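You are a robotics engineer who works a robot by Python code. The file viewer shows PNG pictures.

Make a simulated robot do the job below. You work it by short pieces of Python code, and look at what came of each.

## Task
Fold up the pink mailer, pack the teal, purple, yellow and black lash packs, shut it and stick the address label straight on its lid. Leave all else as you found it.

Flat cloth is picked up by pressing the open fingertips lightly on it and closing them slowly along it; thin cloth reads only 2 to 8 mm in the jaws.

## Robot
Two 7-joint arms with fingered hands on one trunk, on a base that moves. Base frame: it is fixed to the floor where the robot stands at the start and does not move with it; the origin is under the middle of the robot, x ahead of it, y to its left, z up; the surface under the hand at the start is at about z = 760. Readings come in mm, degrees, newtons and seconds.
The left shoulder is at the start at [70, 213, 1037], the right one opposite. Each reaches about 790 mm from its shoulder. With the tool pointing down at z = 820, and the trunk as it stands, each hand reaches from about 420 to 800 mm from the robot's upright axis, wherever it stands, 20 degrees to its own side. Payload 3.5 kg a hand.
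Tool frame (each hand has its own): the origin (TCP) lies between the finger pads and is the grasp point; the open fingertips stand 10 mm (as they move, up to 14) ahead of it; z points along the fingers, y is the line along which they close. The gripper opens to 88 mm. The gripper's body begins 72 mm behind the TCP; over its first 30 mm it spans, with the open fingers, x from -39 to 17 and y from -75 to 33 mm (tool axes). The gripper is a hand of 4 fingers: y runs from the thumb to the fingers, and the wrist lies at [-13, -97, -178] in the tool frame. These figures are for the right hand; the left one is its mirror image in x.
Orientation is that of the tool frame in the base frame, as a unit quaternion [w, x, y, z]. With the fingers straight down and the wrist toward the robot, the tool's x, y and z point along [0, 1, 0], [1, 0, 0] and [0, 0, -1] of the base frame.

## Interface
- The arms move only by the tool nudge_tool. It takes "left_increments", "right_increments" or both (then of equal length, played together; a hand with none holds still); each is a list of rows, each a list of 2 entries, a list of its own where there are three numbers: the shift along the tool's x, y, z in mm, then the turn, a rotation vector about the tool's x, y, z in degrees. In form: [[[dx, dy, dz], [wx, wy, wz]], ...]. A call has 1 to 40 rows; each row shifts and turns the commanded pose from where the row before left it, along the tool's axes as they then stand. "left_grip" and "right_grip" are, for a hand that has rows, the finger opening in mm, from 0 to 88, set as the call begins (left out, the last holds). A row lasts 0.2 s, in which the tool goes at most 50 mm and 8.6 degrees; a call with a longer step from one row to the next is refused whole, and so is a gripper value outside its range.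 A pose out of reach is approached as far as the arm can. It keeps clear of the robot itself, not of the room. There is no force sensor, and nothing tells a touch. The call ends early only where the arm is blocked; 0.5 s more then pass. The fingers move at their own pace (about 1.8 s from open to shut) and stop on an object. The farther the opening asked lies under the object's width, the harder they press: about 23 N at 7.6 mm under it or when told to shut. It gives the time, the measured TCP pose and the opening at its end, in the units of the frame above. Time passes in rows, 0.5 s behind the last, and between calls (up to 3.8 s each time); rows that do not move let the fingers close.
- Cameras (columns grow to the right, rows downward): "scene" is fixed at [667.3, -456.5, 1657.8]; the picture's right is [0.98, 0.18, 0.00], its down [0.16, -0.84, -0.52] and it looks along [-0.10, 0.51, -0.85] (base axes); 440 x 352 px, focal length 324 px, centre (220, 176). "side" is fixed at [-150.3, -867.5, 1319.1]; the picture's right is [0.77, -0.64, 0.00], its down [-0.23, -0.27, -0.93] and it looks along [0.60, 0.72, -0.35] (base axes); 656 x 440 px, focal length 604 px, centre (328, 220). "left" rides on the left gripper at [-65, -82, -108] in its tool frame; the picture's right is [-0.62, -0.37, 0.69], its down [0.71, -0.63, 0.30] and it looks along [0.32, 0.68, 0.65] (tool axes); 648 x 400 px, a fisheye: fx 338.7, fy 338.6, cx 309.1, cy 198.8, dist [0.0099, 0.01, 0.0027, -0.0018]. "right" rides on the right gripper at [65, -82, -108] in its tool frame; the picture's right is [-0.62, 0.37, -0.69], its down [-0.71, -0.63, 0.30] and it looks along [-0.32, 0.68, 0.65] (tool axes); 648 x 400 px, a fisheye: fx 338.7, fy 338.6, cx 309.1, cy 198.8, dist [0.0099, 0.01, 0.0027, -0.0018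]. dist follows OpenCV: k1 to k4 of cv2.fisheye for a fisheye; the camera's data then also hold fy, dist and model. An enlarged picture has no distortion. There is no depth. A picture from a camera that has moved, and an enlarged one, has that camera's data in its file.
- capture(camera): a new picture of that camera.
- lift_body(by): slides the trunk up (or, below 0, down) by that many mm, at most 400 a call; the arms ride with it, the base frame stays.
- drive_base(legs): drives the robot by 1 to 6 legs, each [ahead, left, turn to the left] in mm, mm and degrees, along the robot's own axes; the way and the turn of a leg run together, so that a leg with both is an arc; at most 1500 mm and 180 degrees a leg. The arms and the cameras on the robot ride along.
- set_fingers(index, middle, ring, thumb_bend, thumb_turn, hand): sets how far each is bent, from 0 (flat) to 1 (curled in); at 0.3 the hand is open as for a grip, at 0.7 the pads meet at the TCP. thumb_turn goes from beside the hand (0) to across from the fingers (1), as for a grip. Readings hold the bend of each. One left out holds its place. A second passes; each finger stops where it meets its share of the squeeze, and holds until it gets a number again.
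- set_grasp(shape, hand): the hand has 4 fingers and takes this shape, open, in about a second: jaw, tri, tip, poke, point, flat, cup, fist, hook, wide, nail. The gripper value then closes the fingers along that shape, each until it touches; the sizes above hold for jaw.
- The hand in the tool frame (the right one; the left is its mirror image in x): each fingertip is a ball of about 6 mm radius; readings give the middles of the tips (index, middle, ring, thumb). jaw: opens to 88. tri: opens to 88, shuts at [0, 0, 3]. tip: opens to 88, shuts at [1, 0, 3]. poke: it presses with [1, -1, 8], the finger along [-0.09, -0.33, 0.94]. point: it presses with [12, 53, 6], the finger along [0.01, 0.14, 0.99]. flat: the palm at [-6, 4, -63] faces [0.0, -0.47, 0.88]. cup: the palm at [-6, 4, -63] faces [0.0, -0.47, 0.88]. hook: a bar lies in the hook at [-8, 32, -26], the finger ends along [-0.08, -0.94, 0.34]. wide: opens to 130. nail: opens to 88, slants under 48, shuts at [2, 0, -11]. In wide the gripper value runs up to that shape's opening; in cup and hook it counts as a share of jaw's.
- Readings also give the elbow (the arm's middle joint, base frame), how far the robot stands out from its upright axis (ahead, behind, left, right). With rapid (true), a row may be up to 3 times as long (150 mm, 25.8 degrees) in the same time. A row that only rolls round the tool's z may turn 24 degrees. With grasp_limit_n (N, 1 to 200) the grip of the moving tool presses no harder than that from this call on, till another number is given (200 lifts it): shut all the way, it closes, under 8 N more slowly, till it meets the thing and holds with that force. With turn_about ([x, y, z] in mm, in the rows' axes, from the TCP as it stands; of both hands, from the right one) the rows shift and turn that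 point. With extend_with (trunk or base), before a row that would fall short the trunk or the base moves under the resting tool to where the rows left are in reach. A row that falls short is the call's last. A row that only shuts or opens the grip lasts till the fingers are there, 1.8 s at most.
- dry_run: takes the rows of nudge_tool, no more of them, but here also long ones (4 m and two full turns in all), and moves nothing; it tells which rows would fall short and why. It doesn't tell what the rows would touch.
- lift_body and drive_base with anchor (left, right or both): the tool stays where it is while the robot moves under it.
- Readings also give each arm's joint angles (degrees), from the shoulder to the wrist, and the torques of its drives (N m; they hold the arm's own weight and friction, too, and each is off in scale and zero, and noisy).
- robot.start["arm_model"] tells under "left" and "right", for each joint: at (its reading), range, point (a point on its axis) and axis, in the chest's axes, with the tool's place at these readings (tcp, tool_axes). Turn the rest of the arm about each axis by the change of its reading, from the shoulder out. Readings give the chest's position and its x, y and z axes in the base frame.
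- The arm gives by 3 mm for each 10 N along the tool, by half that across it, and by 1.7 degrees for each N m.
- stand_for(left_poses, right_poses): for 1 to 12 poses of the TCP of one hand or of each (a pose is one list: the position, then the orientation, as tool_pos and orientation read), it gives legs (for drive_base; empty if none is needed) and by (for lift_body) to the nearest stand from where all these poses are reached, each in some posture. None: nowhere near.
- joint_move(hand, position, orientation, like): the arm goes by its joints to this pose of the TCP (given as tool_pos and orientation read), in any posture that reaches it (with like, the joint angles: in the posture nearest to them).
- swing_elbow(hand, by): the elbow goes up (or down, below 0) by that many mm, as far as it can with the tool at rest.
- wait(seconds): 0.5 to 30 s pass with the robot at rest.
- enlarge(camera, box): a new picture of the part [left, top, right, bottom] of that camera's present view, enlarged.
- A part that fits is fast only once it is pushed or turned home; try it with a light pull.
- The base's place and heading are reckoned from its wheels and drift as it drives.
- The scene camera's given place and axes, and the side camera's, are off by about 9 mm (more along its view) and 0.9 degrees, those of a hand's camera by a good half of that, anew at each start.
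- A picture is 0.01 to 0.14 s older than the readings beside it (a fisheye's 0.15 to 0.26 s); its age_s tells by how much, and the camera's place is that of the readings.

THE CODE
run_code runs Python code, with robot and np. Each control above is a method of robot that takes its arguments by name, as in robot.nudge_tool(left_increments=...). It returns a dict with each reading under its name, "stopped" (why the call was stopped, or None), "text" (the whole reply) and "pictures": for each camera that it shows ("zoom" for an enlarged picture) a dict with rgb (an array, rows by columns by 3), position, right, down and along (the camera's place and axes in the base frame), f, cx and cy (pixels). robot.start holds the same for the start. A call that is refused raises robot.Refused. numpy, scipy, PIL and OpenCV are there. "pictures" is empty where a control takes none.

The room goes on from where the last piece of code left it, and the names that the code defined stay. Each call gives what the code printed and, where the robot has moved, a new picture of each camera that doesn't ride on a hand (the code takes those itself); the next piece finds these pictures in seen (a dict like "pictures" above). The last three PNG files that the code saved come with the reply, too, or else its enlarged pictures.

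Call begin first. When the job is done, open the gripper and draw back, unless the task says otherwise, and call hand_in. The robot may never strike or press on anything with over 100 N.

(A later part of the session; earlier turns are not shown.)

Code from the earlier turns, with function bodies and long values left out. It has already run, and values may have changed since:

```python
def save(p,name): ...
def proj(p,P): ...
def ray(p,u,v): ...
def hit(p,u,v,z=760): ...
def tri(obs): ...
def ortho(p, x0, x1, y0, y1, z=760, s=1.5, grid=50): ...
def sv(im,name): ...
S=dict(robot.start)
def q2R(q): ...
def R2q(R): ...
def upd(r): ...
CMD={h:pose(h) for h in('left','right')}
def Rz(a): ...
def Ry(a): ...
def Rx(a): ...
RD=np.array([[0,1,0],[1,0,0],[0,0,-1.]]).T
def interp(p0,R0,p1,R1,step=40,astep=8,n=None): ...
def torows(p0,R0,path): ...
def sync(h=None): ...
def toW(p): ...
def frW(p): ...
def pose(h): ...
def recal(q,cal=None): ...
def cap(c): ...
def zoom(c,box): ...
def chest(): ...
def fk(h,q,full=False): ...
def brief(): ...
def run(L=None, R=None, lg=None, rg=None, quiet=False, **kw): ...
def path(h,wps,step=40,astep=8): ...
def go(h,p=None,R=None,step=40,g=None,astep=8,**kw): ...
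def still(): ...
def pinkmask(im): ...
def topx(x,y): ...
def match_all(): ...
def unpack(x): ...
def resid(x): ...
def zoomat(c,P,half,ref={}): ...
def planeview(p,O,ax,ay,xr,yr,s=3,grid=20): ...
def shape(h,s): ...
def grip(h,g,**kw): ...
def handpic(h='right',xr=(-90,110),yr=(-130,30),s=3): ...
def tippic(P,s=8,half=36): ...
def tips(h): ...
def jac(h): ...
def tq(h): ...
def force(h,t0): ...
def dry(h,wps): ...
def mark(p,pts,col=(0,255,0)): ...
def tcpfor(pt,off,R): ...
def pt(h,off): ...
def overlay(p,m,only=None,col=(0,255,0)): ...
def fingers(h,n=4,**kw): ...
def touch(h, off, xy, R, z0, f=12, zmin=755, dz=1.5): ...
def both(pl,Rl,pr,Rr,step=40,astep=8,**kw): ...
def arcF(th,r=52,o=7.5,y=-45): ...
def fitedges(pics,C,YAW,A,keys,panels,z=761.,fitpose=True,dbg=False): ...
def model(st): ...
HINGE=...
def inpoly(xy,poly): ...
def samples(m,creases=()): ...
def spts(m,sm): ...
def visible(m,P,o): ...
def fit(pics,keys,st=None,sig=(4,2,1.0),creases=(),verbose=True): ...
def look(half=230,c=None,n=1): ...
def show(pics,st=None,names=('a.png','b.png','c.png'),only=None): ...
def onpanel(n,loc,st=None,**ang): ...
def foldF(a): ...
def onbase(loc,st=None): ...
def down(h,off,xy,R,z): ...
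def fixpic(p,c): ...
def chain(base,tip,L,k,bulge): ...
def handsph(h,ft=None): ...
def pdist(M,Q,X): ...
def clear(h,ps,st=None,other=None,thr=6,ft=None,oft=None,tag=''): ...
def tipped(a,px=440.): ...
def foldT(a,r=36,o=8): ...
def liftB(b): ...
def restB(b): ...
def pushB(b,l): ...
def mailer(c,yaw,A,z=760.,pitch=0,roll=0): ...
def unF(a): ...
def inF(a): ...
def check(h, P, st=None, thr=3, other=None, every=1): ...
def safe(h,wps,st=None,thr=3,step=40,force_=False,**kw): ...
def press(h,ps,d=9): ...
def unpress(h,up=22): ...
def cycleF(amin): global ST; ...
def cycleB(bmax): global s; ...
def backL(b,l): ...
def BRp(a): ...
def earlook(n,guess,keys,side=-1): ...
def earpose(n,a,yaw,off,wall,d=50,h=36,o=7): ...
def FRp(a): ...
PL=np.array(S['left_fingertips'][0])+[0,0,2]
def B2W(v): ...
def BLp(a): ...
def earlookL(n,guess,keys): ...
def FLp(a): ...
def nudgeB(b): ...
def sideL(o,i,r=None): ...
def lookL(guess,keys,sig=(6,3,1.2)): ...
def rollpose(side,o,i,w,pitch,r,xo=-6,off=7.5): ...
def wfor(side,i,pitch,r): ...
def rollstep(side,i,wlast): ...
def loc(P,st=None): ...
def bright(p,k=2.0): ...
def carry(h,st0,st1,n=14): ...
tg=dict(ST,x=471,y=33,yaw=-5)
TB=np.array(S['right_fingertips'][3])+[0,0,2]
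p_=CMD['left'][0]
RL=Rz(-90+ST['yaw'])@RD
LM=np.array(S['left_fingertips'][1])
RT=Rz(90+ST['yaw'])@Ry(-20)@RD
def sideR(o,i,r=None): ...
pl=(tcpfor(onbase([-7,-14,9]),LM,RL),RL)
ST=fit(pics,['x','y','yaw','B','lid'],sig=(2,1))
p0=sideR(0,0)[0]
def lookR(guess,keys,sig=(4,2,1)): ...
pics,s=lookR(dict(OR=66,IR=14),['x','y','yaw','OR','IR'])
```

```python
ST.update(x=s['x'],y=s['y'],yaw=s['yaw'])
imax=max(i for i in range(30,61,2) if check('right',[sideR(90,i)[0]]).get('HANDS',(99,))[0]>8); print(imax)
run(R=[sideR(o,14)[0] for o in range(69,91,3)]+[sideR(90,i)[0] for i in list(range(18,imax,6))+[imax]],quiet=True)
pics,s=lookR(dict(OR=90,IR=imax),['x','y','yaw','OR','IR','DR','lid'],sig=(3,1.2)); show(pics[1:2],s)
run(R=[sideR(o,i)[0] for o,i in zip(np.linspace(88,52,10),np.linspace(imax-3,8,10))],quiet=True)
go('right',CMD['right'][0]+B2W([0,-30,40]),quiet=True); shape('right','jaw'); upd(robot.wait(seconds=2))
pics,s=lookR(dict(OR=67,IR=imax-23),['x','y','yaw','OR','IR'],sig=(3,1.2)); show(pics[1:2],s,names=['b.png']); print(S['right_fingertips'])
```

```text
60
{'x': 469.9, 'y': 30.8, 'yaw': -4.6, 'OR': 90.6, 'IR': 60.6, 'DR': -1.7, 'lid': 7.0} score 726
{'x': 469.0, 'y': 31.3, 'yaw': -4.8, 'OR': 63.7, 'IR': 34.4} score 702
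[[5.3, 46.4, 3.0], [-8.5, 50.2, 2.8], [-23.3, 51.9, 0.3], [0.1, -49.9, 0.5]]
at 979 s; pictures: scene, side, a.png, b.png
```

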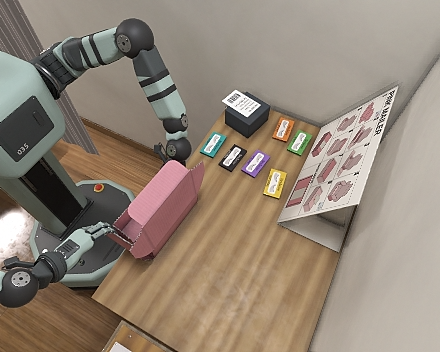

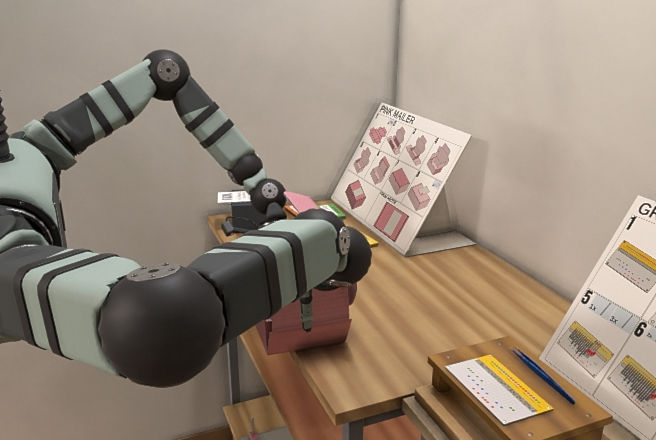

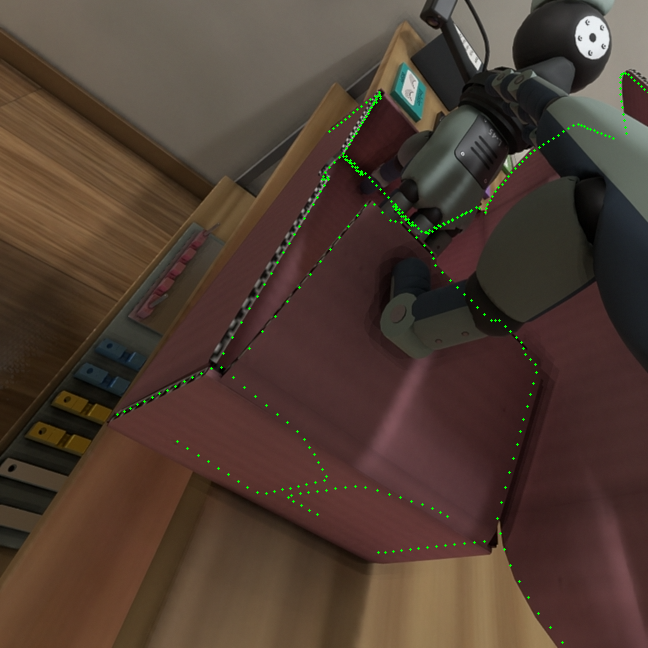

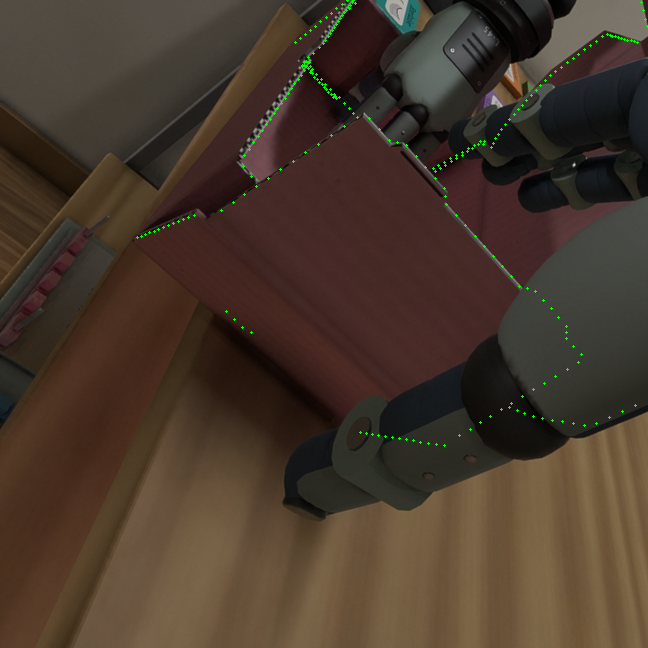

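```python
ST.update(x=s['x'],y=s['y'],yaw=s['yaw'],OR=s['OR'],IR=s['IR'])
seqA=[(53,24),(59,29),(64,34),(70,38),(76,42),(81,45),(86,48),(90,52),(90,60),(90,68),(90,75),(90,82),(90,88)]
PA=[rollpose('R',o,i,88,18,np.interp(i,[30,88],[50,45])) for o,i in seqA]
for (ps,st),k in list(zip(PA,seqA))[2::3]: clear('right',ps,st,tag=k,thr=5)
p0=PA[0][0]
safe('right',[(p0[0]+B2W([0,-22,18]),p0[1],20),(p0[0],p0[1],10)]); sync('right')
run(R=[a[0] for a in PA],quiet=True); print(S['right_fingertips'],pose('right')[0]-CMD['right'][0])
w=wfor('R',88,18,45); ps=rollpose('R',90,88,w,18,45)[0]
run(R=interp(*CMD['right'],*ps,n=4)+[ps]*2,rg=float(w),quiet=True,grasp_limit_n=200); print(S['right_fingertips'],S['right_grip_width'])
pics,s=lookR(dict(OR=90,IR=87),['x','y','yaw','IR'],sig=(3,1.2))
assert abs(s['IR']-87)<10
wl=w
for i in (98,108,118,128): wl=rollstep('R',i,wl)
pics,s=lookR(dict(OR=90,IR=127),['x','y','yaw','IR','B','F'],sig=(3,1.2))
save(pics[1],'a.png'); save(bright(zoomat('left',onbase([-30,-90,45]),50),1.5),'b.png')
```

```text
(64, 34) right IR:rng2 -1,mid2 -0,mid1 1
(81, 45) right IR:mid2 0,rng2 1,idx2 2
(90, 60) right IR:mid2 0,idx2 1,rng2 2
(90, 82) right IR:idx2 -1,mid2 0,rng2 3
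[[5.2, 48.3, 2.2], [-9.3, 51.2, 3.4], [-23.3, 51.9, 0.3], [0.1, -49.9, 0.5]] [-0.5 -0.7 -0.9]
[[5.0, 28.9, 3.7], [-9.1, 28.2, 2.6], [-22.7, 30.6, 0.0], [0.3, -31.0, 3.3]] 46.8
{'x': 469.6, 'y': 30.3, 'yaw': -4.7, 'IR': 86.7} score 642
98 46.9 47.3 [[5.0, 28.9, 3.7], [-9.1, 30.7, 2.7], [-22.7, 30.6, 0.0], [0.6, -30.3, 3.8]] [-0.6 -0.7  0.1]
108 45.7 47.0 [[5.0, 28.9, 3.7], [-9.1, 30.7, 2.7], [-22.7, 30.6, 0.0], [0.6, -30.3, 3.8]] [-0.3  0.1  1.2]
118 43.2 40.4 [[4.9, 26.0, 3.6], [-9.4, 27.0, 3.2], [-23.5, 24.0, 0.1], [-0.7, -26.5, 3.3]] [-1.  -1.9  0.9]
128 39.5 39.2 [[4.4, 25.0, 3.0], [-9.4, 27.0, 3.2], [-23.1, 22.7, -0.6], [0.3, -25.6, 1.9]] [-0.6  0.5  0.8]
{'x': 469.3, 'y': 29.0, 'yaw': -4.0, 'IR': 127.0, 'B': 86.3, 'F': 89.6} score 663
at 995 s; pictures: scene, side, a.png, b.png
```

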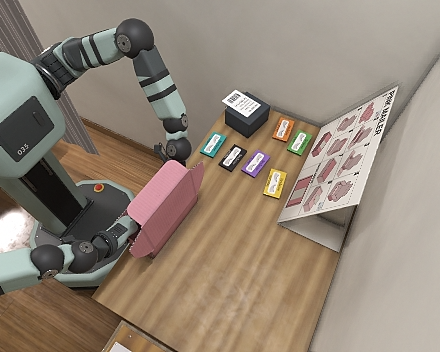

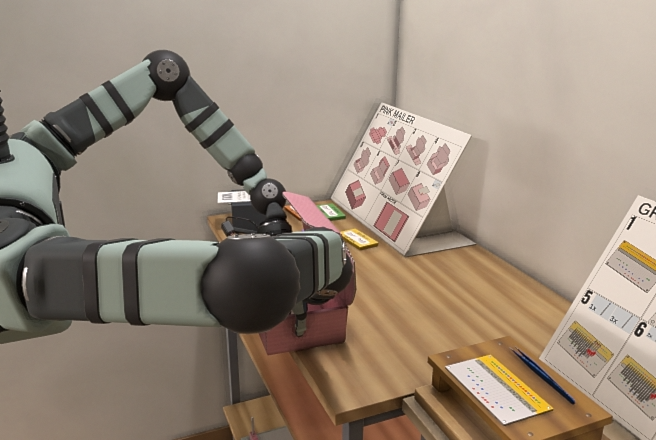

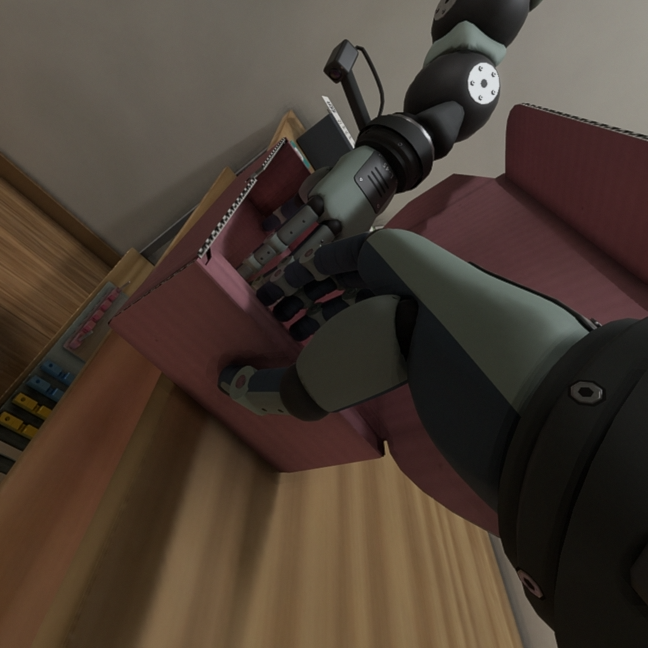

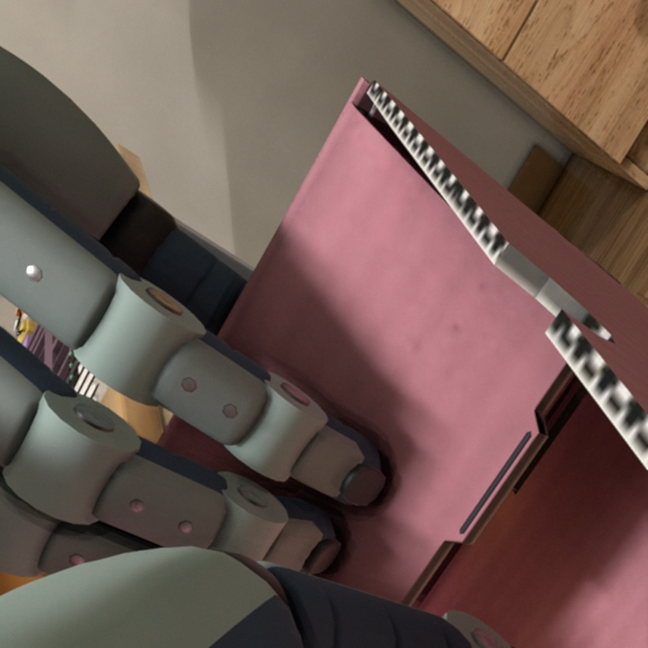

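```python
for i in (138,148,158,168): wl=rollstep('R',i,wl)
R_=Rz(90+ST['yaw'])@Ry(-8)@RD
ps=(tcpfor(onbase([-15,-104,28]),[0,0,5],R_),R_)
run(R=interp(*CMD['right'],*ps,n=3)+[ps]*5,rg=0.0,quiet=True)
for i in range(6):
    upd(robot.wait(seconds=1.2)); print(S['right_grip_width'],loc(tips('right'))[[1,3]].ravel())
    if i>1 and S['right_grip_width']<9: break
p_=CMD['right'][0].copy(); tr=tq('right')
go('right',p_+[0,0,-4],step=1.5,quiet=True); still(); print(force('right',tr),S['right_grip_width'])
save(bright(zoomat('left',onbase([-25,-95,3]),22),1.6),'a.png')
```

```text
138 34.8 36.0 [[4.5, 23.1, 3.1], [-8.8, 25.1, 2.3], [-23.3, 22.4, 0.5], [-0.7, -22.6, 2.6]] [-1.2 -1.   0.2]
148 29.4 29.9 [[4.7, 18.4, 1.8], [-8.9, 19.8, 1.2], [-22.7, 18.3, -0.3], [0.0, -16.3, 1.0]] [-1.1 -3.5  0.1]
158 23.2 22.9 [[4.5, 15.5, 2.8], [-9.5, 16.0, 2.5], [-22.7, 15.2, 0.3], [-0.8, -14.4, 1.1]] [-1.1 -3.2 -0.1]
168 16.9 20.3 [[4.7, 13.9, 2.5], [-9.2, 14.3, 2.0], [-22.7, 14.1, -0.1], [-0.5, -13.8, 1.2]] [-0.5 -1.8  2.3]
16.4 [  -7.8  -90.1   33.4  -17.1 -115.4   29.5]
14.6 [  -5.5  -93.    32.   -14.4 -114.6   29.6]
14.5 [  -6.1  -92.9   32.9  -14.6 -115.1   30.2]
10.9 [  -5.5  -96.7   34.7  -14.4 -114.9   30.9]
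10.2 [  -6.   -96.8   34.4  -14.7 -114.    30. ]
10.2 [  -6.   -96.7   34.5  -15.5 -114.5   30. ]
[ 0.7 -0.5  4.2] 10.2
at 1012 s; pictures: scene, side, a.png
```

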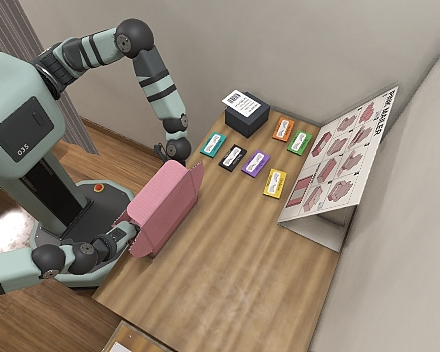

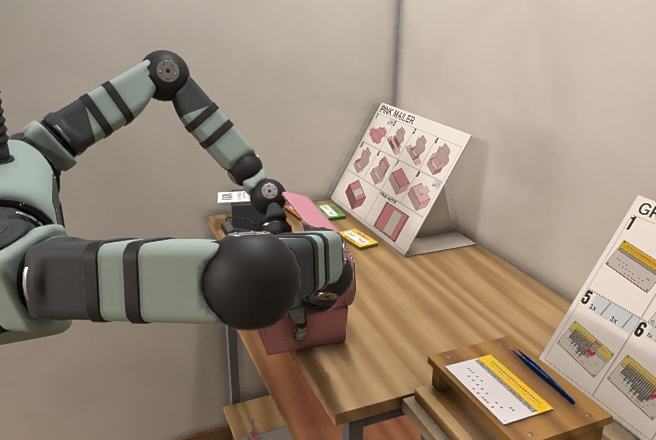

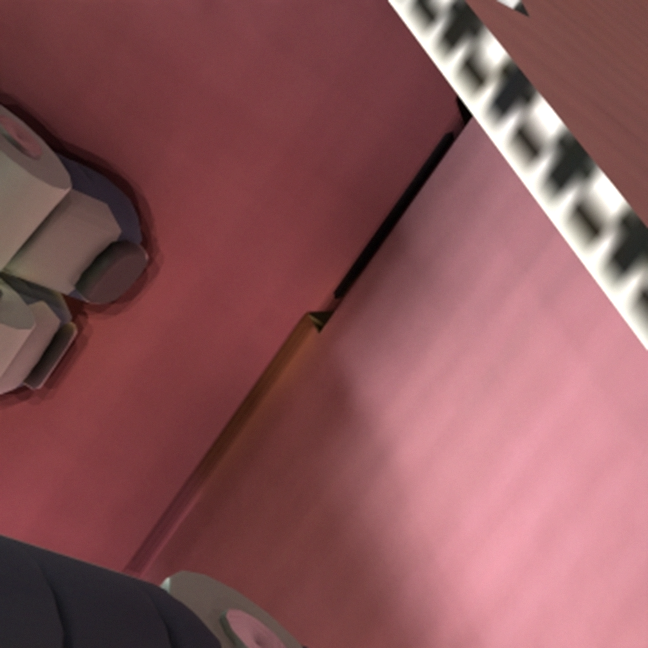

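```python
go('right',p_+[0,0,-7],step=1.5,quiet=True); still(); print(force('right',tr),S['right_grip_width'])
go('right',p_,step=2,quiet=True)
grip('right',32); still(); print(S['right_grip_width'],loc(tips('right')))
save(bright(zoomat('left',onbase([-25,-95,3]),22),1.6),'a.png')
p_=CMD['right'][0]
safe('right',[(p_+B2W([-5,0,55]),None,15),(p_+B2W([-30,-90,90]),None),([420,-250,950],Rz(50)@RD)],st=dict(ST,OR=90,IR=180),thr=-3)
ST.update(OR=90,IR=180)
save(bright(zoomat('left',onbase([-10,-95,25]),60),1.4),'b.png')
```

```text
[-0.6 -0.8  8.7] 8.1
31.7 [[ -20.4  -83.3   32.9]
 [  -6.2  -83.5   32.8]
 [   7.7  -83.1   35. ]
 [ -16.1 -128.5   26.2]]
at 1023 s; pictures: scene, side, a.png, b.png
```

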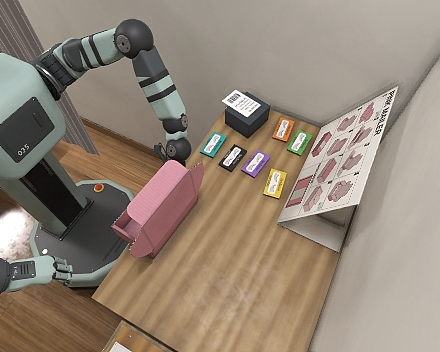

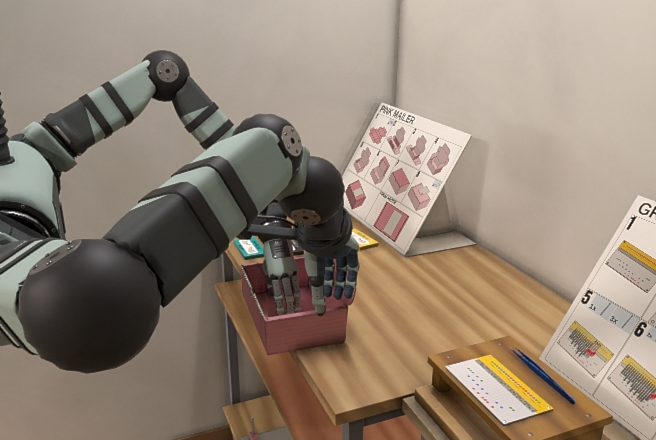

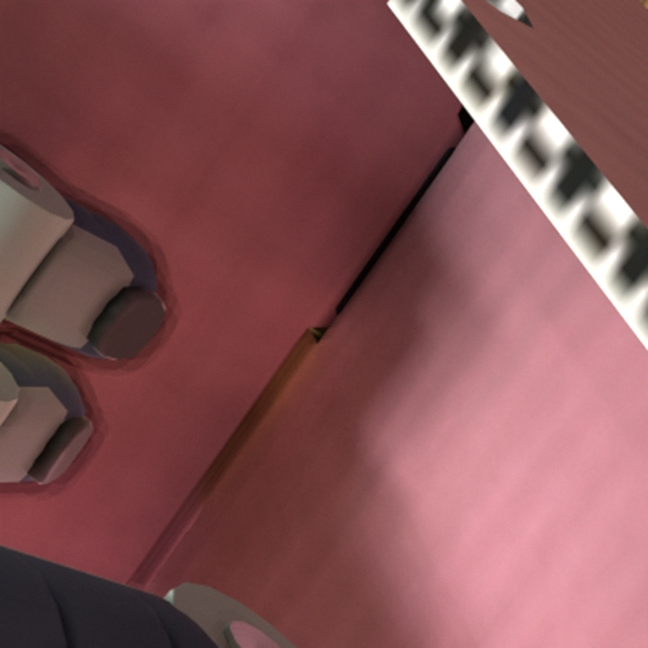

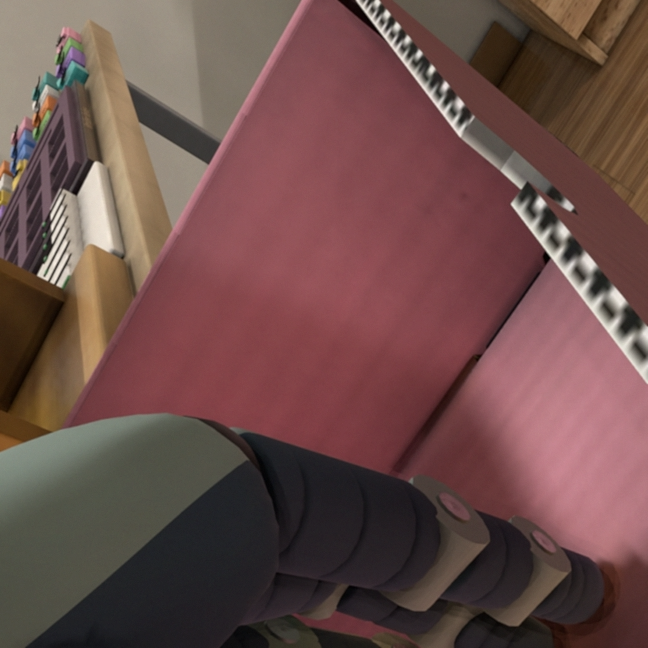

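```python
pics=[zoomat('scene',[480,20,820],190),zoomat('side',[480,0,820],130),cap('right')]; ST=fit(pics,['x','y','yaw','F','B','lid'],sig=(2,1))
unpress('left',19); p_=CMD['left'][0]
safe('left',[(p_+B2W([-22,0,20]),None,12),(p_+B2W([-28,0,58]),None,15),(p_+B2W([-20,70,62]),None,15)],thr=0)
grip('left',34)
def wallpose(side,x=-15,z=36):
    sg=1 if side=='L' else -1; R=Rz(-90*sg+ST['yaw'])@Ry(-8)@RD
    return tcpfor(onbase([x,104.5*sg,z]),[0,0,5],R),R
wl_,wr_=wallpose('L'),wallpose('R')
safe('left',[(wl_[0]+[0,0,48],wl_[1],15)],thr=0); safe('right',[(wr_[0]+B2W([-10,-60,70]),wr_[1]),(wr_[0]+[0,0,48],wr_[1],20)],thr=0); sync()
both(wl_[0],wl_[1],wr_[0],wr_[1],step=12,quiet=True)
run(L=[wl_]*7,R=[wr_]*7,lg=0.,rg=0.,quiet=True); print(S['left_grip_width'],S['right_grip_width'])
tg=dict(ST,x=555,y=10,yaw=0)
run(L=carry('left',ST,tg),R=carry('right',ST,tg))
run(L=[CMD['left']]*4,R=[CMD['right']]*4,lg=34.,rg=34.,quiet=True)
ST=dict(tg)
both(CMD['left'][0]+[-5,0,55],None,CMD['right'][0]+[-5,0,55],None,step=15,quiet=True)
both([480,230,930],Rz(-70)@RD,[480,-200,930],Rz(70)@RD,quiet=True); still()
pics=[zoomat('scene',[555,10,830],190),zoomat('side',[555,0,830],130),cap('right'),cap('left')]; ST=fit(pics,['x','y','yaw','F','B','lid','T','DR','DL'],sig=(3,1.5,0.8)); show(pics[2:])
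```

```text
{'x': 469.9, 'y': 30.9, 'yaw': -4.8, 'F': 89.8, 'B': 86.2, 'lid': 8.7} score 361
5.1 1.8
left p [537.2 117.5 800.3] err [-2.8  2.3 -0.7] aerr [ 0.1  0.1 -0.3] w 3.9 q [115.2, 20.8, 18.5, 75.4, -27.3, -45.7, -80.3]
right p [540.6 -93.7 799.8] err [ 0.6  1.5 -1.2] aerr [-0.2  0.2  0.3] w 2.5 q [102.3, 31.2, 61.1, 74.1, 29.5, -44.1, -115.2]
{'x': 555.7, 'y': 11.4, 'yaw': 0.4, 'F': 88.3, 'B': 86.2, 'lid': 8.7, 'T': 68.5, 'DR': 1.1, 'DL': 1.4} score 516
at 1050 s; pictures: scene, side, a.png, b.png
```

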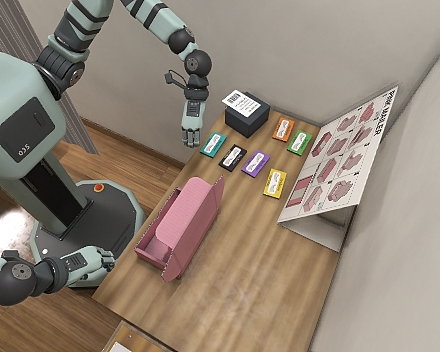

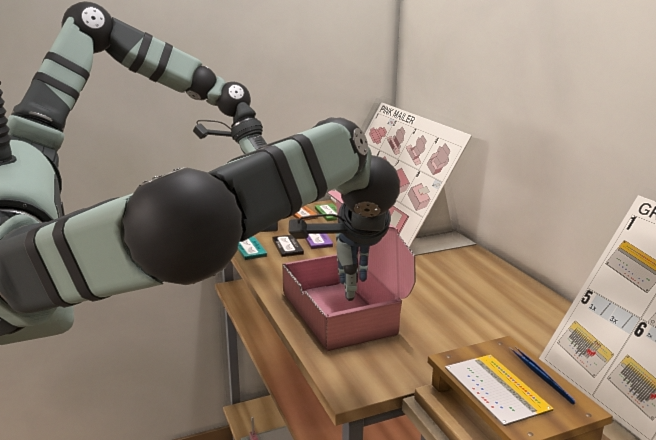

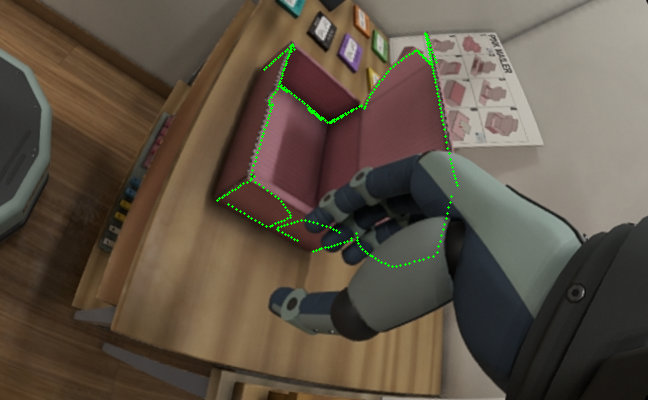

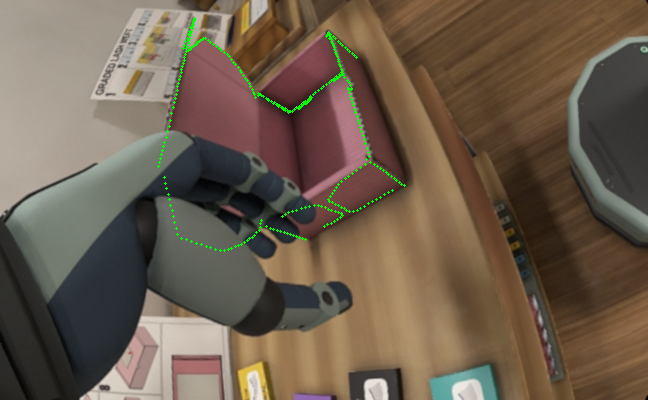

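```python
def samples(m,creases=()):
    out=[]; extra={('OL',1),('OR',1),('IL',11),('IR',11),('base',0),('base',1),('base',2),('base',3),('B',0),('B',2),('F',0),('F',7),('lid',1),('B',1)}
    for n,(M,P) in m.items():
        if n in('FL','FR','BL','BR') or n.startswith('slot'): continue
        for i in range(len(P)):
            if i in HINGE.get(n,[]) and (n,i) not in creases and (n,i) not in extra: continue
            L=np.linalg.norm(P[(i+1)%len(P)]-P[i]); k=int(round(L/5))
            for j in range(k): out.append((n,i,(j+.5)/k))
    return out
ST.update(FL=90,FR=90,BL=90,BR=90,F=89.5,DR=0,DL=0)
grip('left',88); shape('right','point'); upd(robot.wait(seconds=2)); fingers('right',thumb_turn=1,thumb_bend=1,n=1); PR=np.array(S['right_fingertips'][0])+[0,0,2]
def holdfloor(h,x=-30,y=14,d=10):
    sg=1 if h=='left' else -1; R=Rz(-90*sg+ST['yaw'])@RD; M_=np.array(S[h+'_fingertips'][1])
    p=tcpfor(onbase([x,-y*sg,9]),M_,R)
    safe(h,[(p+B2W([-15,70*sg,85]),R),(p+B2W([-6,0,70]),R,20),(p+B2W([-3,0,30]),R,15),(p+[0,0,12],R,12)],thr=0); press(h,(p,R),d=d)
def leavefloor(h):
    sg=1 if h=='left' else -1; unpress(h,19); p_=CMD[h][0]
    safe(h,[(p_+B2W([-4,0,20]),None,12),(p_+B2W([-8,0,60]),None,15),(p_+B2W([-20,110*sg,85]),None,25)],thr=-1)
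holdfloor('left')
R6=Rz(45)@RD
def backL(l,b=86): 
    st=dict(ST,B=b,lid=l); return (tcpfor(onpanel('DR',[11,107,7.5],st),PR,R6),R6),st
for l in(18,0,-20,-45): clear('right',backL(l)[0],dict(ST,lid=min(l,8.7)),tag=l)
p0=backL(19)[0]
safe('right',[(p0[0]+[-15,-50,50],R6),(p0[0],R6,15)]); sync('right'); tr=tq('right')
def lookB(guess,keys,sig=(4,2,1)):
    pics=[zoomat('scene',onbase([30,0,90]),190),zoomat('side',onbase([40,-60,80]),120),cap('right'),cap('left')]
    return pics,fit(pics,keys,dict(ST,**guess),sig=sig)
run(R=[backL(l)[0] for l in range(16,-13,-3)],quiet=True); print(force('right',tr),S['right_fingertips'][0])
pics,s=lookB(dict(B=84,lid=-8),['x','y','yaw','B','lid','DR']); show(pics[1:2],s); save(bright(zoomat('left',onbase([0,-95,25]),60),1.4),'b.png')
```

```text
right [0.29, 1.0, 1.0, 1.0, 0.93] [[11.8, 53.1, -0.3], [-7.8, -5.2, -47.6], [-21.3, -7.3, -53.1], [10.0, 31.2, -27.5]]
left press [-3.3  3.1 22.2] [768.5 768.4 771.7 768.4]
18 right 
0 right lid:idx1 3,idx2 3 | DR:idx1 -2,idx2 -2
-20 right lid:idx2 6,idx1 6 | DR:idx2 -0,idx1 2
-45 right lid:idx2 6 | DR:idx2 -0
[-0.5  1.6 -1. ] [12.2, 50.6, -1.0]
{'x': 554.5, 'y': 10.1, 'yaw': 0.6, 'B': 84.0, 'lid': -8.6, 'DR': 2.2} score 1079
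at 1075 s; pictures: scene, side, a.png, b.png
```

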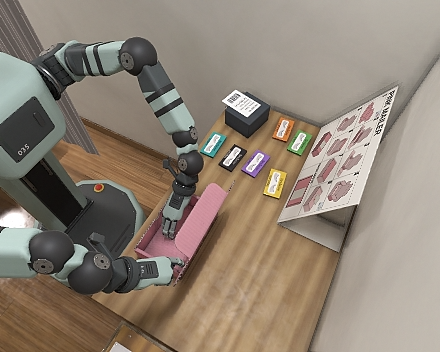

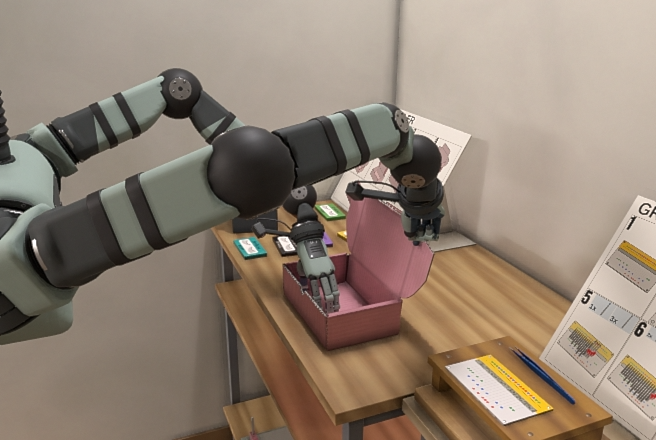

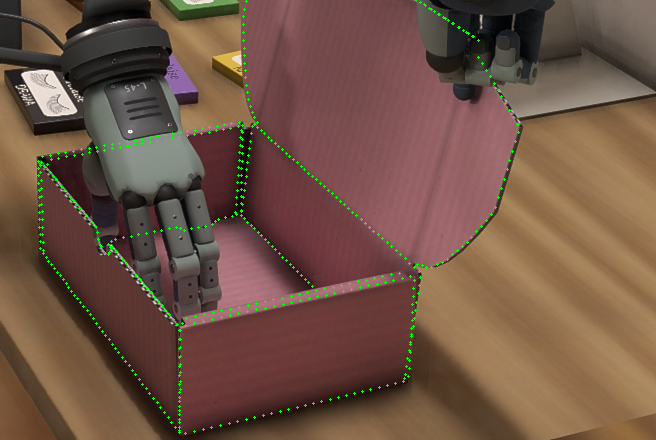

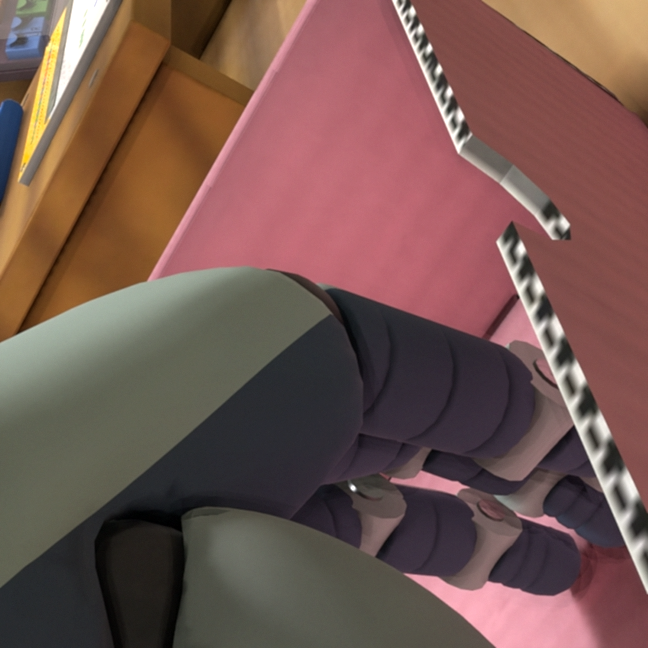

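```python
l0=-11
for l1 in(-23,-35,-47):
    run(R=[backL(l,84)[0] for l in range(l0-2,l1-1,-2)],quiet=True); l0=l1
    pics,s=lookB(dict(B=s['B'],lid=l1+2),['x','y','yaw','B','lid','DR'],sig=(3,1.2))
    if s['B']<80.5: break
show(pics[1:2],s)
run(R=[backL(l,85)[0] for l in range(l0,12,4)],quiet=True); go('right',CMD['right'][0]+[-30,-60,30],quiet=True); still()
best=None
pics,s=lookB(dict(B=85,lid=l0+22),['x','y','yaw','B','lid','DR'],sig=(8,4,2,1)); show(pics[1:2],s,names=['b.png'])
```

```text
{'x': 554.5, 'y': 10.2, 'yaw': 0.7, 'B': 84.5, 'lid': -24.0, 'DR': -0.5} score 1179
{'x': 554.6, 'y': 10.3, 'yaw': 0.7, 'B': 84.6, 'lid': -36.2, 'DR': -1.1} score 1188
{'x': 555.1, 'y': 9.8, 'yaw': 0.7, 'B': 85.0, 'lid': -48.4, 'DR': -0.9} score 1199
{'x': 555.3, 'y': 10.2, 'yaw': 0.6, 'B': 85.2, 'lid': -30.8, 'DR': -0.1} score 1097
at 1093 s; pictures: scene, side, a.png, b.png
```

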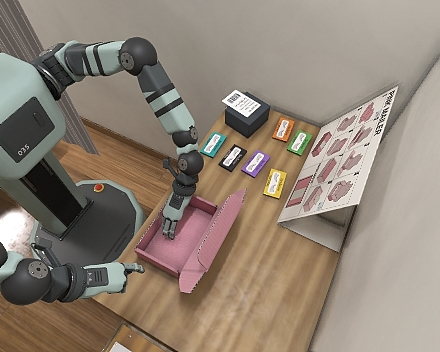

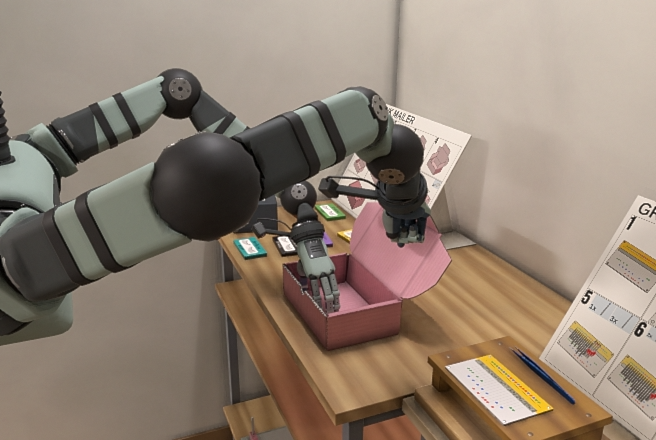

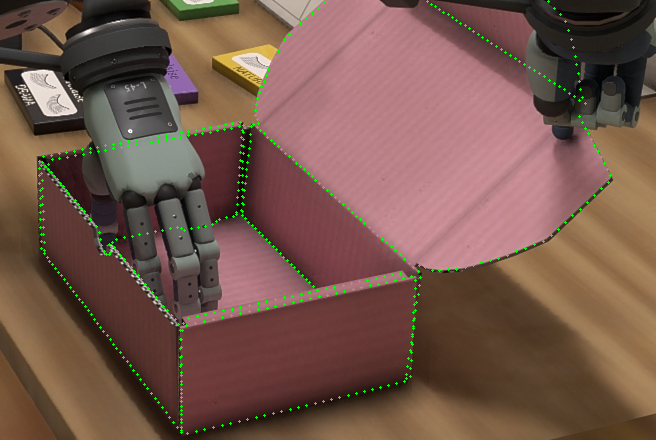

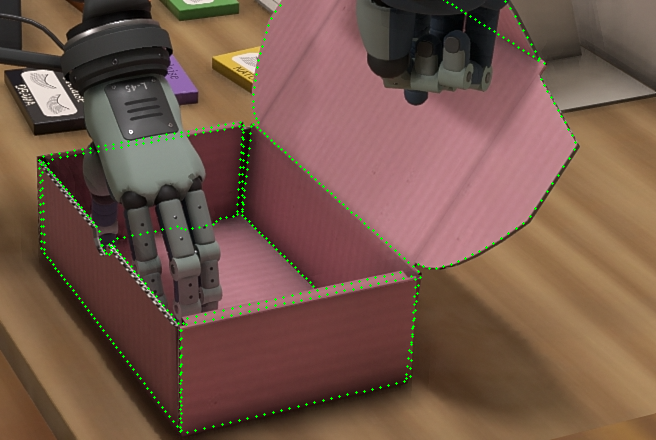

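```python
ST=dict(s)
def dustp(side,a,l,d=41,s_=56,yaw=None,pitch=28,o=7.5):
    sg=1 if side=='L' else -1; n='D'+side; st=dict(ST,lid=l); st[n]=a
    yw=np.interp(a,[0,60,110],[64,70,62]) if yaw is None else yaw
    R=Rz(-yw*sg+ST['yaw'])@Ry(-pitch)@RD
    o2=o+np.interp(a,[0,30],[7,0])
    return (tcpfor(onpanel(n,[d,-sg*s_,-o2],st),PL if sg>0 else PR,R),R),st
for a,l in((-8,-31),(0,-31),(20,-22),(45,-18),(70,-22),(95,-28),(112,-32)):
    ps,st=dustp('R',a,l); clear('right',ps,dict(st,DR=max(a,0)),tag=a)
ps=dustp('R',-10,-31)[0]; print(ps[0]+ps[1]@PR, ps[0]+ps[1]@[65,-82,-108],ps[0]+ps[1]@[-13,-97,-178])
dry('right',[(ps[0]+[-20,-45,60],ps[1]),(ps[0]+[0,-35,0],ps[1]),ps]+[dustp('R',a,-22)[0] for a in(20,45,70,95,112)])
```

```text
-8 right DR:idx1 -4,idx0 -3,idx2 3
0 right DR:idx1 -6,idx2 -2,idx0 3
20 right DR:idx1 -5,idx2 -3,idx0 4
45 right DR:idx1 -1,idx2 -1
70 right DR:idx2 0,idx1 2
95 right DR:idx2 0,idx1 5
112 right DR:idx2 -0
[ 678.7 -123.4  856.1] [ 557.4 -254.8  889.6] [ 608.1 -329.9  944.3]
every row is in reach
right fingertips at the last pose, as now bent (base frame): [[527.0, -232.0, 892.0], [489.0, -299.0, 908.0], [496.0, -311.0, 911.0], [506.0, -256.0, 907.0]]
at 1095 s; pictures: scene, side
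```

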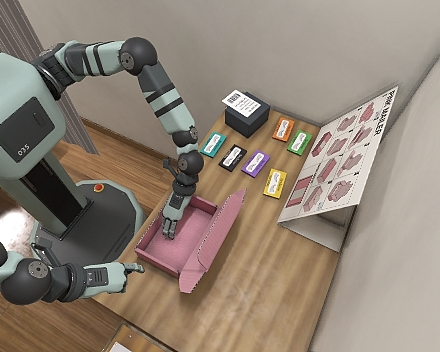

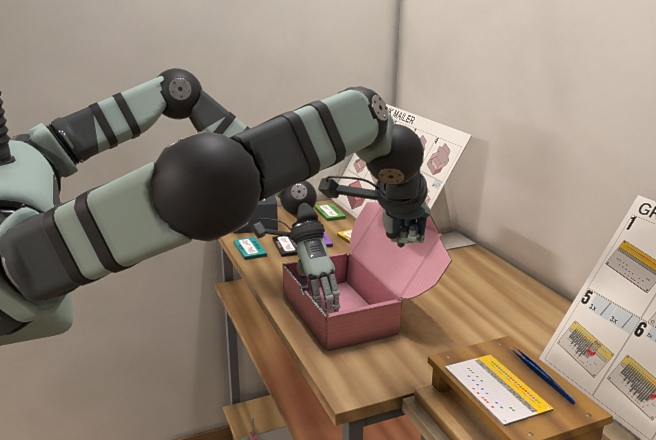

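```python
ps=dustp('R',-16,-33,d=46)[0]
safe('right',[(ps[0]+[-25,-55,50],ps[1]),(ps[0]+[0,-35,0],ps[1],20),(ps[0],ps[1],10)],thr=0); sync('right')
def dustfold(side,steps,l,a0):
    h='left' if side=='L' else 'right'; s=dict(ST); n='D'+side
    for a in steps:
        ln=l+(4 if a<=35 else 0 if a<=60 else -2)
        P=interp(*CMD[h],*dustp(side,a,ln)[0],step=4,astep=3)
        run(**{side:P},quiet=True)
        pics,s=lookB({n:a,'lid':ln+1},['x','y','yaw','lid',n],sig=(5,2.5,1.2)); l=s['lid']
        print('   cmd',a,ln,S[h+'_fingertips'][0])
        if abs(s[n]-a)>22 or abs(s['yaw']-ST['yaw'])>2.5: print('off'); break
    return pics,s
pics,s=dustfold('R',[0,14,28,42,56],-31,0); show([pics[0],pics[3]],s)
```

```text
NEAR right {'DR': (0, 'idx0', 23)}
Traceback (most recent call last):
  File "code106", line 3, in <module>
    safe('right',[(ps[0]+[-25,-55,50],ps[1]),(ps[0]+[0,-35,0],ps[1],20),(ps[0],ps[1],10)],thr=0); sync('right')
    ~~~~^^^^^^^^^^^^^^^^^^^^^^^^^^^^^^^^^^^^^^^^^^^^^^^^^^^^^^^^^^^^^^^^^^^^^^^^^^^^^^^^^^^^^^^^
  File "code63", line 19, in safe
    if not force_: raise RuntimeError('path not clear')
                   ^^^^^^^^^^^^^^^^^^^^^^^^^^^^^^^^^^^^
RuntimeError: path not clear
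at 1095 s; pictures: none, as the robot has not moved
```

```python
ps=dustp('R',-16,-33,d=46)[0]
safe('right',[(ps[0]+[-25,-55,50],ps[1]),(ps[0]+[0,-35,0],ps[1],20),(ps[0],ps[1],10)],thr=-2); sync('right')
def dustfold(side,steps,l):
    h='left' if side=='L' else 'right'; s=dict(ST); n='D'+side
    for a in steps:
        ln=l+(4 if a<=35 else 0 if a<=60 else -2)
        P=interp(*CMD[h],*dustp(side,a,ln)[0],step=4,astep=3)
        run(**{side:P},quiet=True)
        pics,s=lookB({n:a,'lid':ln+1},['x','y','yaw','lid',n],sig=(5,2.5,1.2)); l=s['lid']
        print('   cmd',a,ln,S[h+'_fingertips'][0])
        if abs(s[n]-a)>22 or abs(s['yaw']-ST['yaw'])>2.5: print('off'); break
    return pics,s
pics,s=dustfold('R',[0,14,28,42,56],-31); show([pics[0],pics[3]],s)
```

```text
{'x': 554.4, 'y': 10.0, 'yaw': 0.9, 'lid': -23.4, 'DR': 8.5} score 930
   cmd 0 -27 [11.4, 51.7, -1.1]
{'x': 555.0, 'y': 10.8, 'yaw': 0.6, 'lid': -15.6, 'DR': 17.4} score 976
   cmd 14 -19.43 [11.4, 51.7, -1.1]
{'x': 554.3, 'y': 10.9, 'yaw': 0.6, 'lid': -7.8, 'DR': 27.6} score 1060
   cmd 28 -11.55 [11.4, 51.7, -1.1]
{'x': 554.0, 'y': 10.1, 'yaw': 0.8, 'lid': -4.0, 'DR': 36.2} score 1020
   cmd 42 -7.8 [9.8, 52.1, 0.1]
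{'x': 554.6, 'y': 10.4, 'yaw': 0.6, 'lid': 0.2, 'DR': 47.2} score 1042
   cmd 56 -3.98 [9.5, 50.7, -0.1]
at 1116 s; pictures: scene, side, a.png, b.png
```

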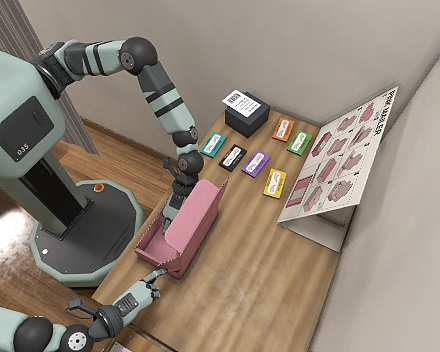

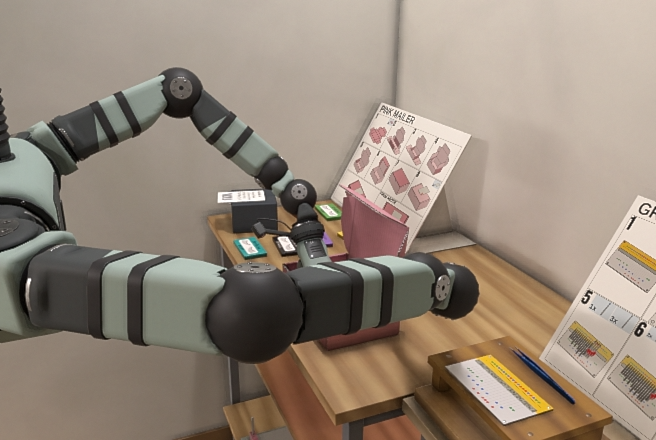

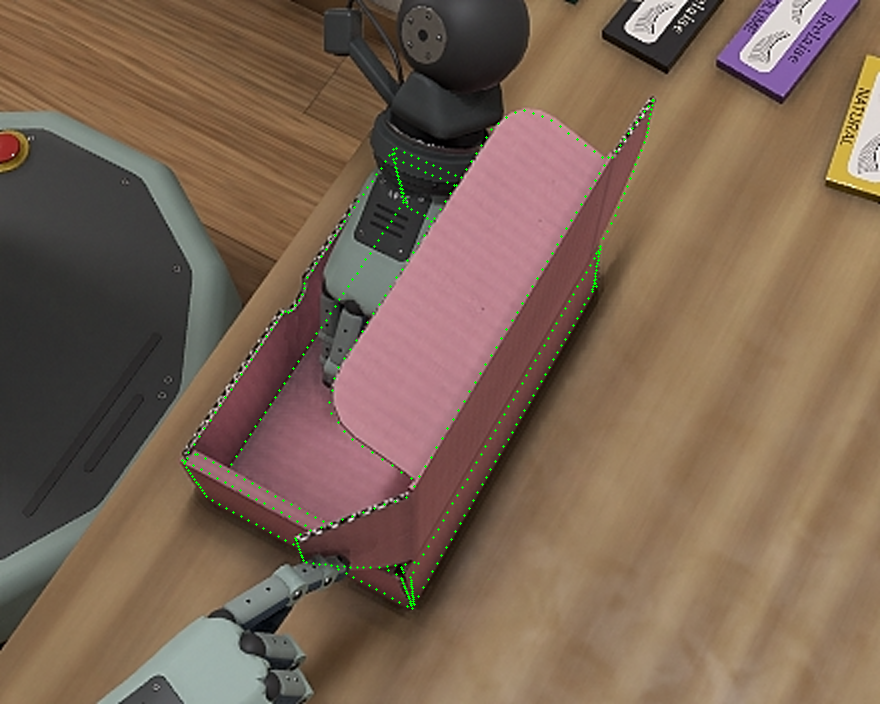

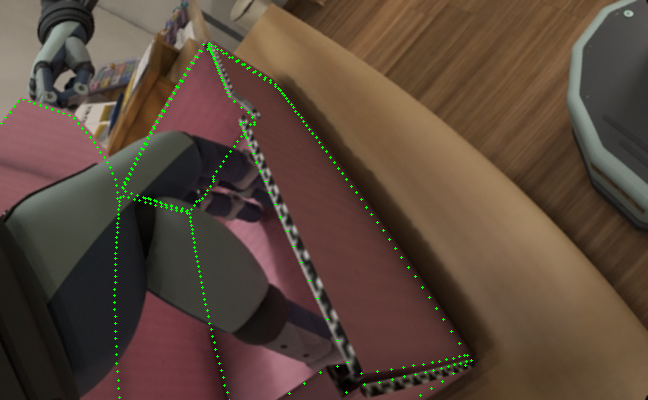

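```python
pics,s=dustfold('R',[68,80,92,103,112],s['lid']-1)
amax=s['DR']; l=s['lid']
run(R=[dustp('R',a,l)[0] for a in range(106,59,-6)],quiet=True); go('right',CMD['right'][0]+[-10,-45,15],quiet=True); still()
pics,s=lookB(dict(DR=amax-28,lid=l),['x','y','yaw','lid','DR','B'],sig=(6,3,1.2)); show([pics[0],pics[2]],s)
```

```text
{'x': 554.5, 'y': 10.2, 'yaw': 0.7, 'lid': 1.8, 'DR': 62.5} score 1024
   cmd 68 -2.8 [9.5, 50.7, -0.1]
{'x': 553.9, 'y': 10.6, 'yaw': 0.6, 'lid': 3.3, 'DR': 78.2} score 1052
   cmd 80 -0.22999999999999998 [9.5, 50.7, -0.1]
{'x': 554.1, 'y': 10.6, 'yaw': 1.0, 'lid': 3.2, 'DR': 94.0} score 1013
   cmd 92 1.27 [9.5, 50.7, -0.1]
{'x': 553.6, 'y': 10.6, 'yaw': 0.8, 'lid': 1.7, 'DR': 98.4} score 1026
   cmd 103 1.2200000000000002 [9.5, 50.7, -0.1]
{'x': 554.5, 'y': 11.2, 'yaw': 0.8, 'lid': -1.4, 'DR': 106.8} score 940
   cmd 112 -0.33000000000000007 [10.7, 50.8, -0.2]
{'x': 554.3, 'y': 10.4, 'yaw': 0.6, 'lid': -6.8, 'DR': 82.4, 'B': 87.5} score 1010
at 1138 s; pictures: scene, side, a.png, b.png
```

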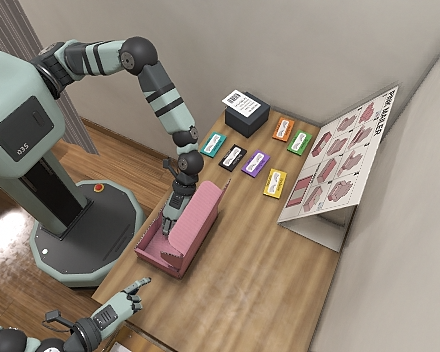

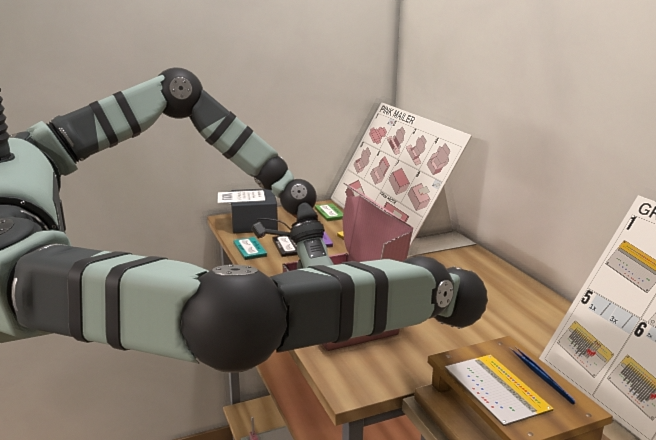

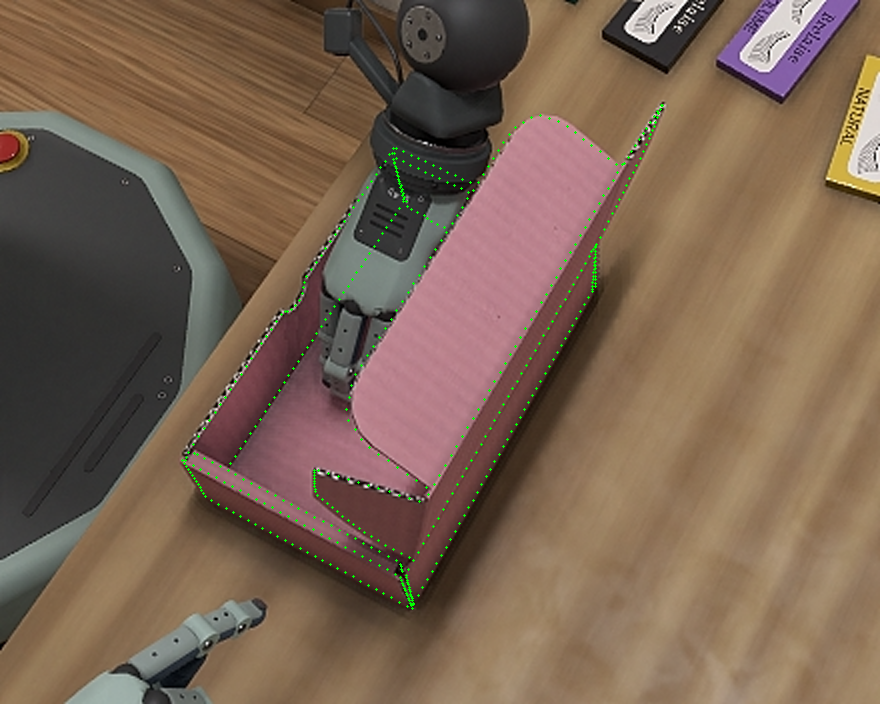

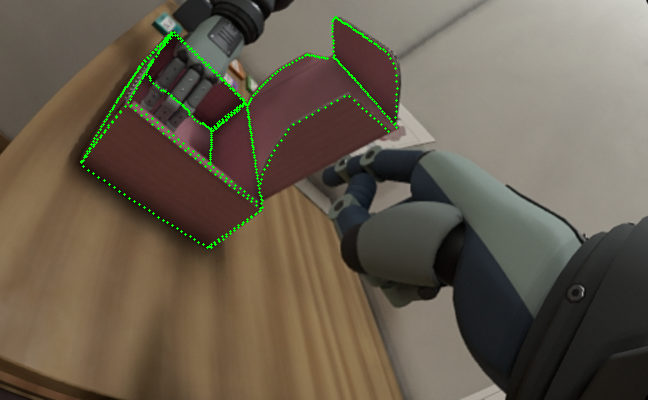

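```python
ST=dict(s)
print({k:round(v,1) for k,v in ST.items()})
brief()
for h in ['left','right']: print(h,pose(h))
p=cap('scene'); save(p,'a.png')
p=cap('side'); save(p,'b.png')
```

```text
{'x': 554.3, 'y': 10.4, 'yaw': 0.6, 'z': 760, 'pitch': 0, 'roll': 0, 'F': 89.5, 'T': 68.5, 'B': 87.5, 'lid': -6.8, 'hz': 0, 'BR': 90, 'FR': 90, 'DR': 82.4, 'DL': 0, 'BL': 90, 'FL': 90, 'OL': 90, 'IL': 180, 'OR': 90, 'IR': 180}
left p [518.8  44.  772.2] err [ 2.5 -2.8 10.1] aerr [-1.2 -0.8 -0.1] w 77.0 q [116.1, 8.5, 19.1, 81.2, -21.0, -33.1, -77.1]
right p [ 585.6 -204.8  874.5] err [-0.3  0.   0.3] aerr [ 0.1 -0.3 -0.2] w 20.8 q [98.3, 52.5, 71.3, 73.2, 17.9, -47.6, -106.2]
left (array([518.8,  44. , 772.2]), array([[ 1.,  0.,  0.],
       [ 0., -1., -0.],
       [ 0.,  0., -1.]]))
right (array([ 585.6, -204.8,  874.5]), array([[-0.9,  0.3,  0.2],
       [ 0.3,  0.8,  0.4],
       [-0. ,  0.5, -0.9]]))
at 1138 s; pictures: a.png, b.png
```

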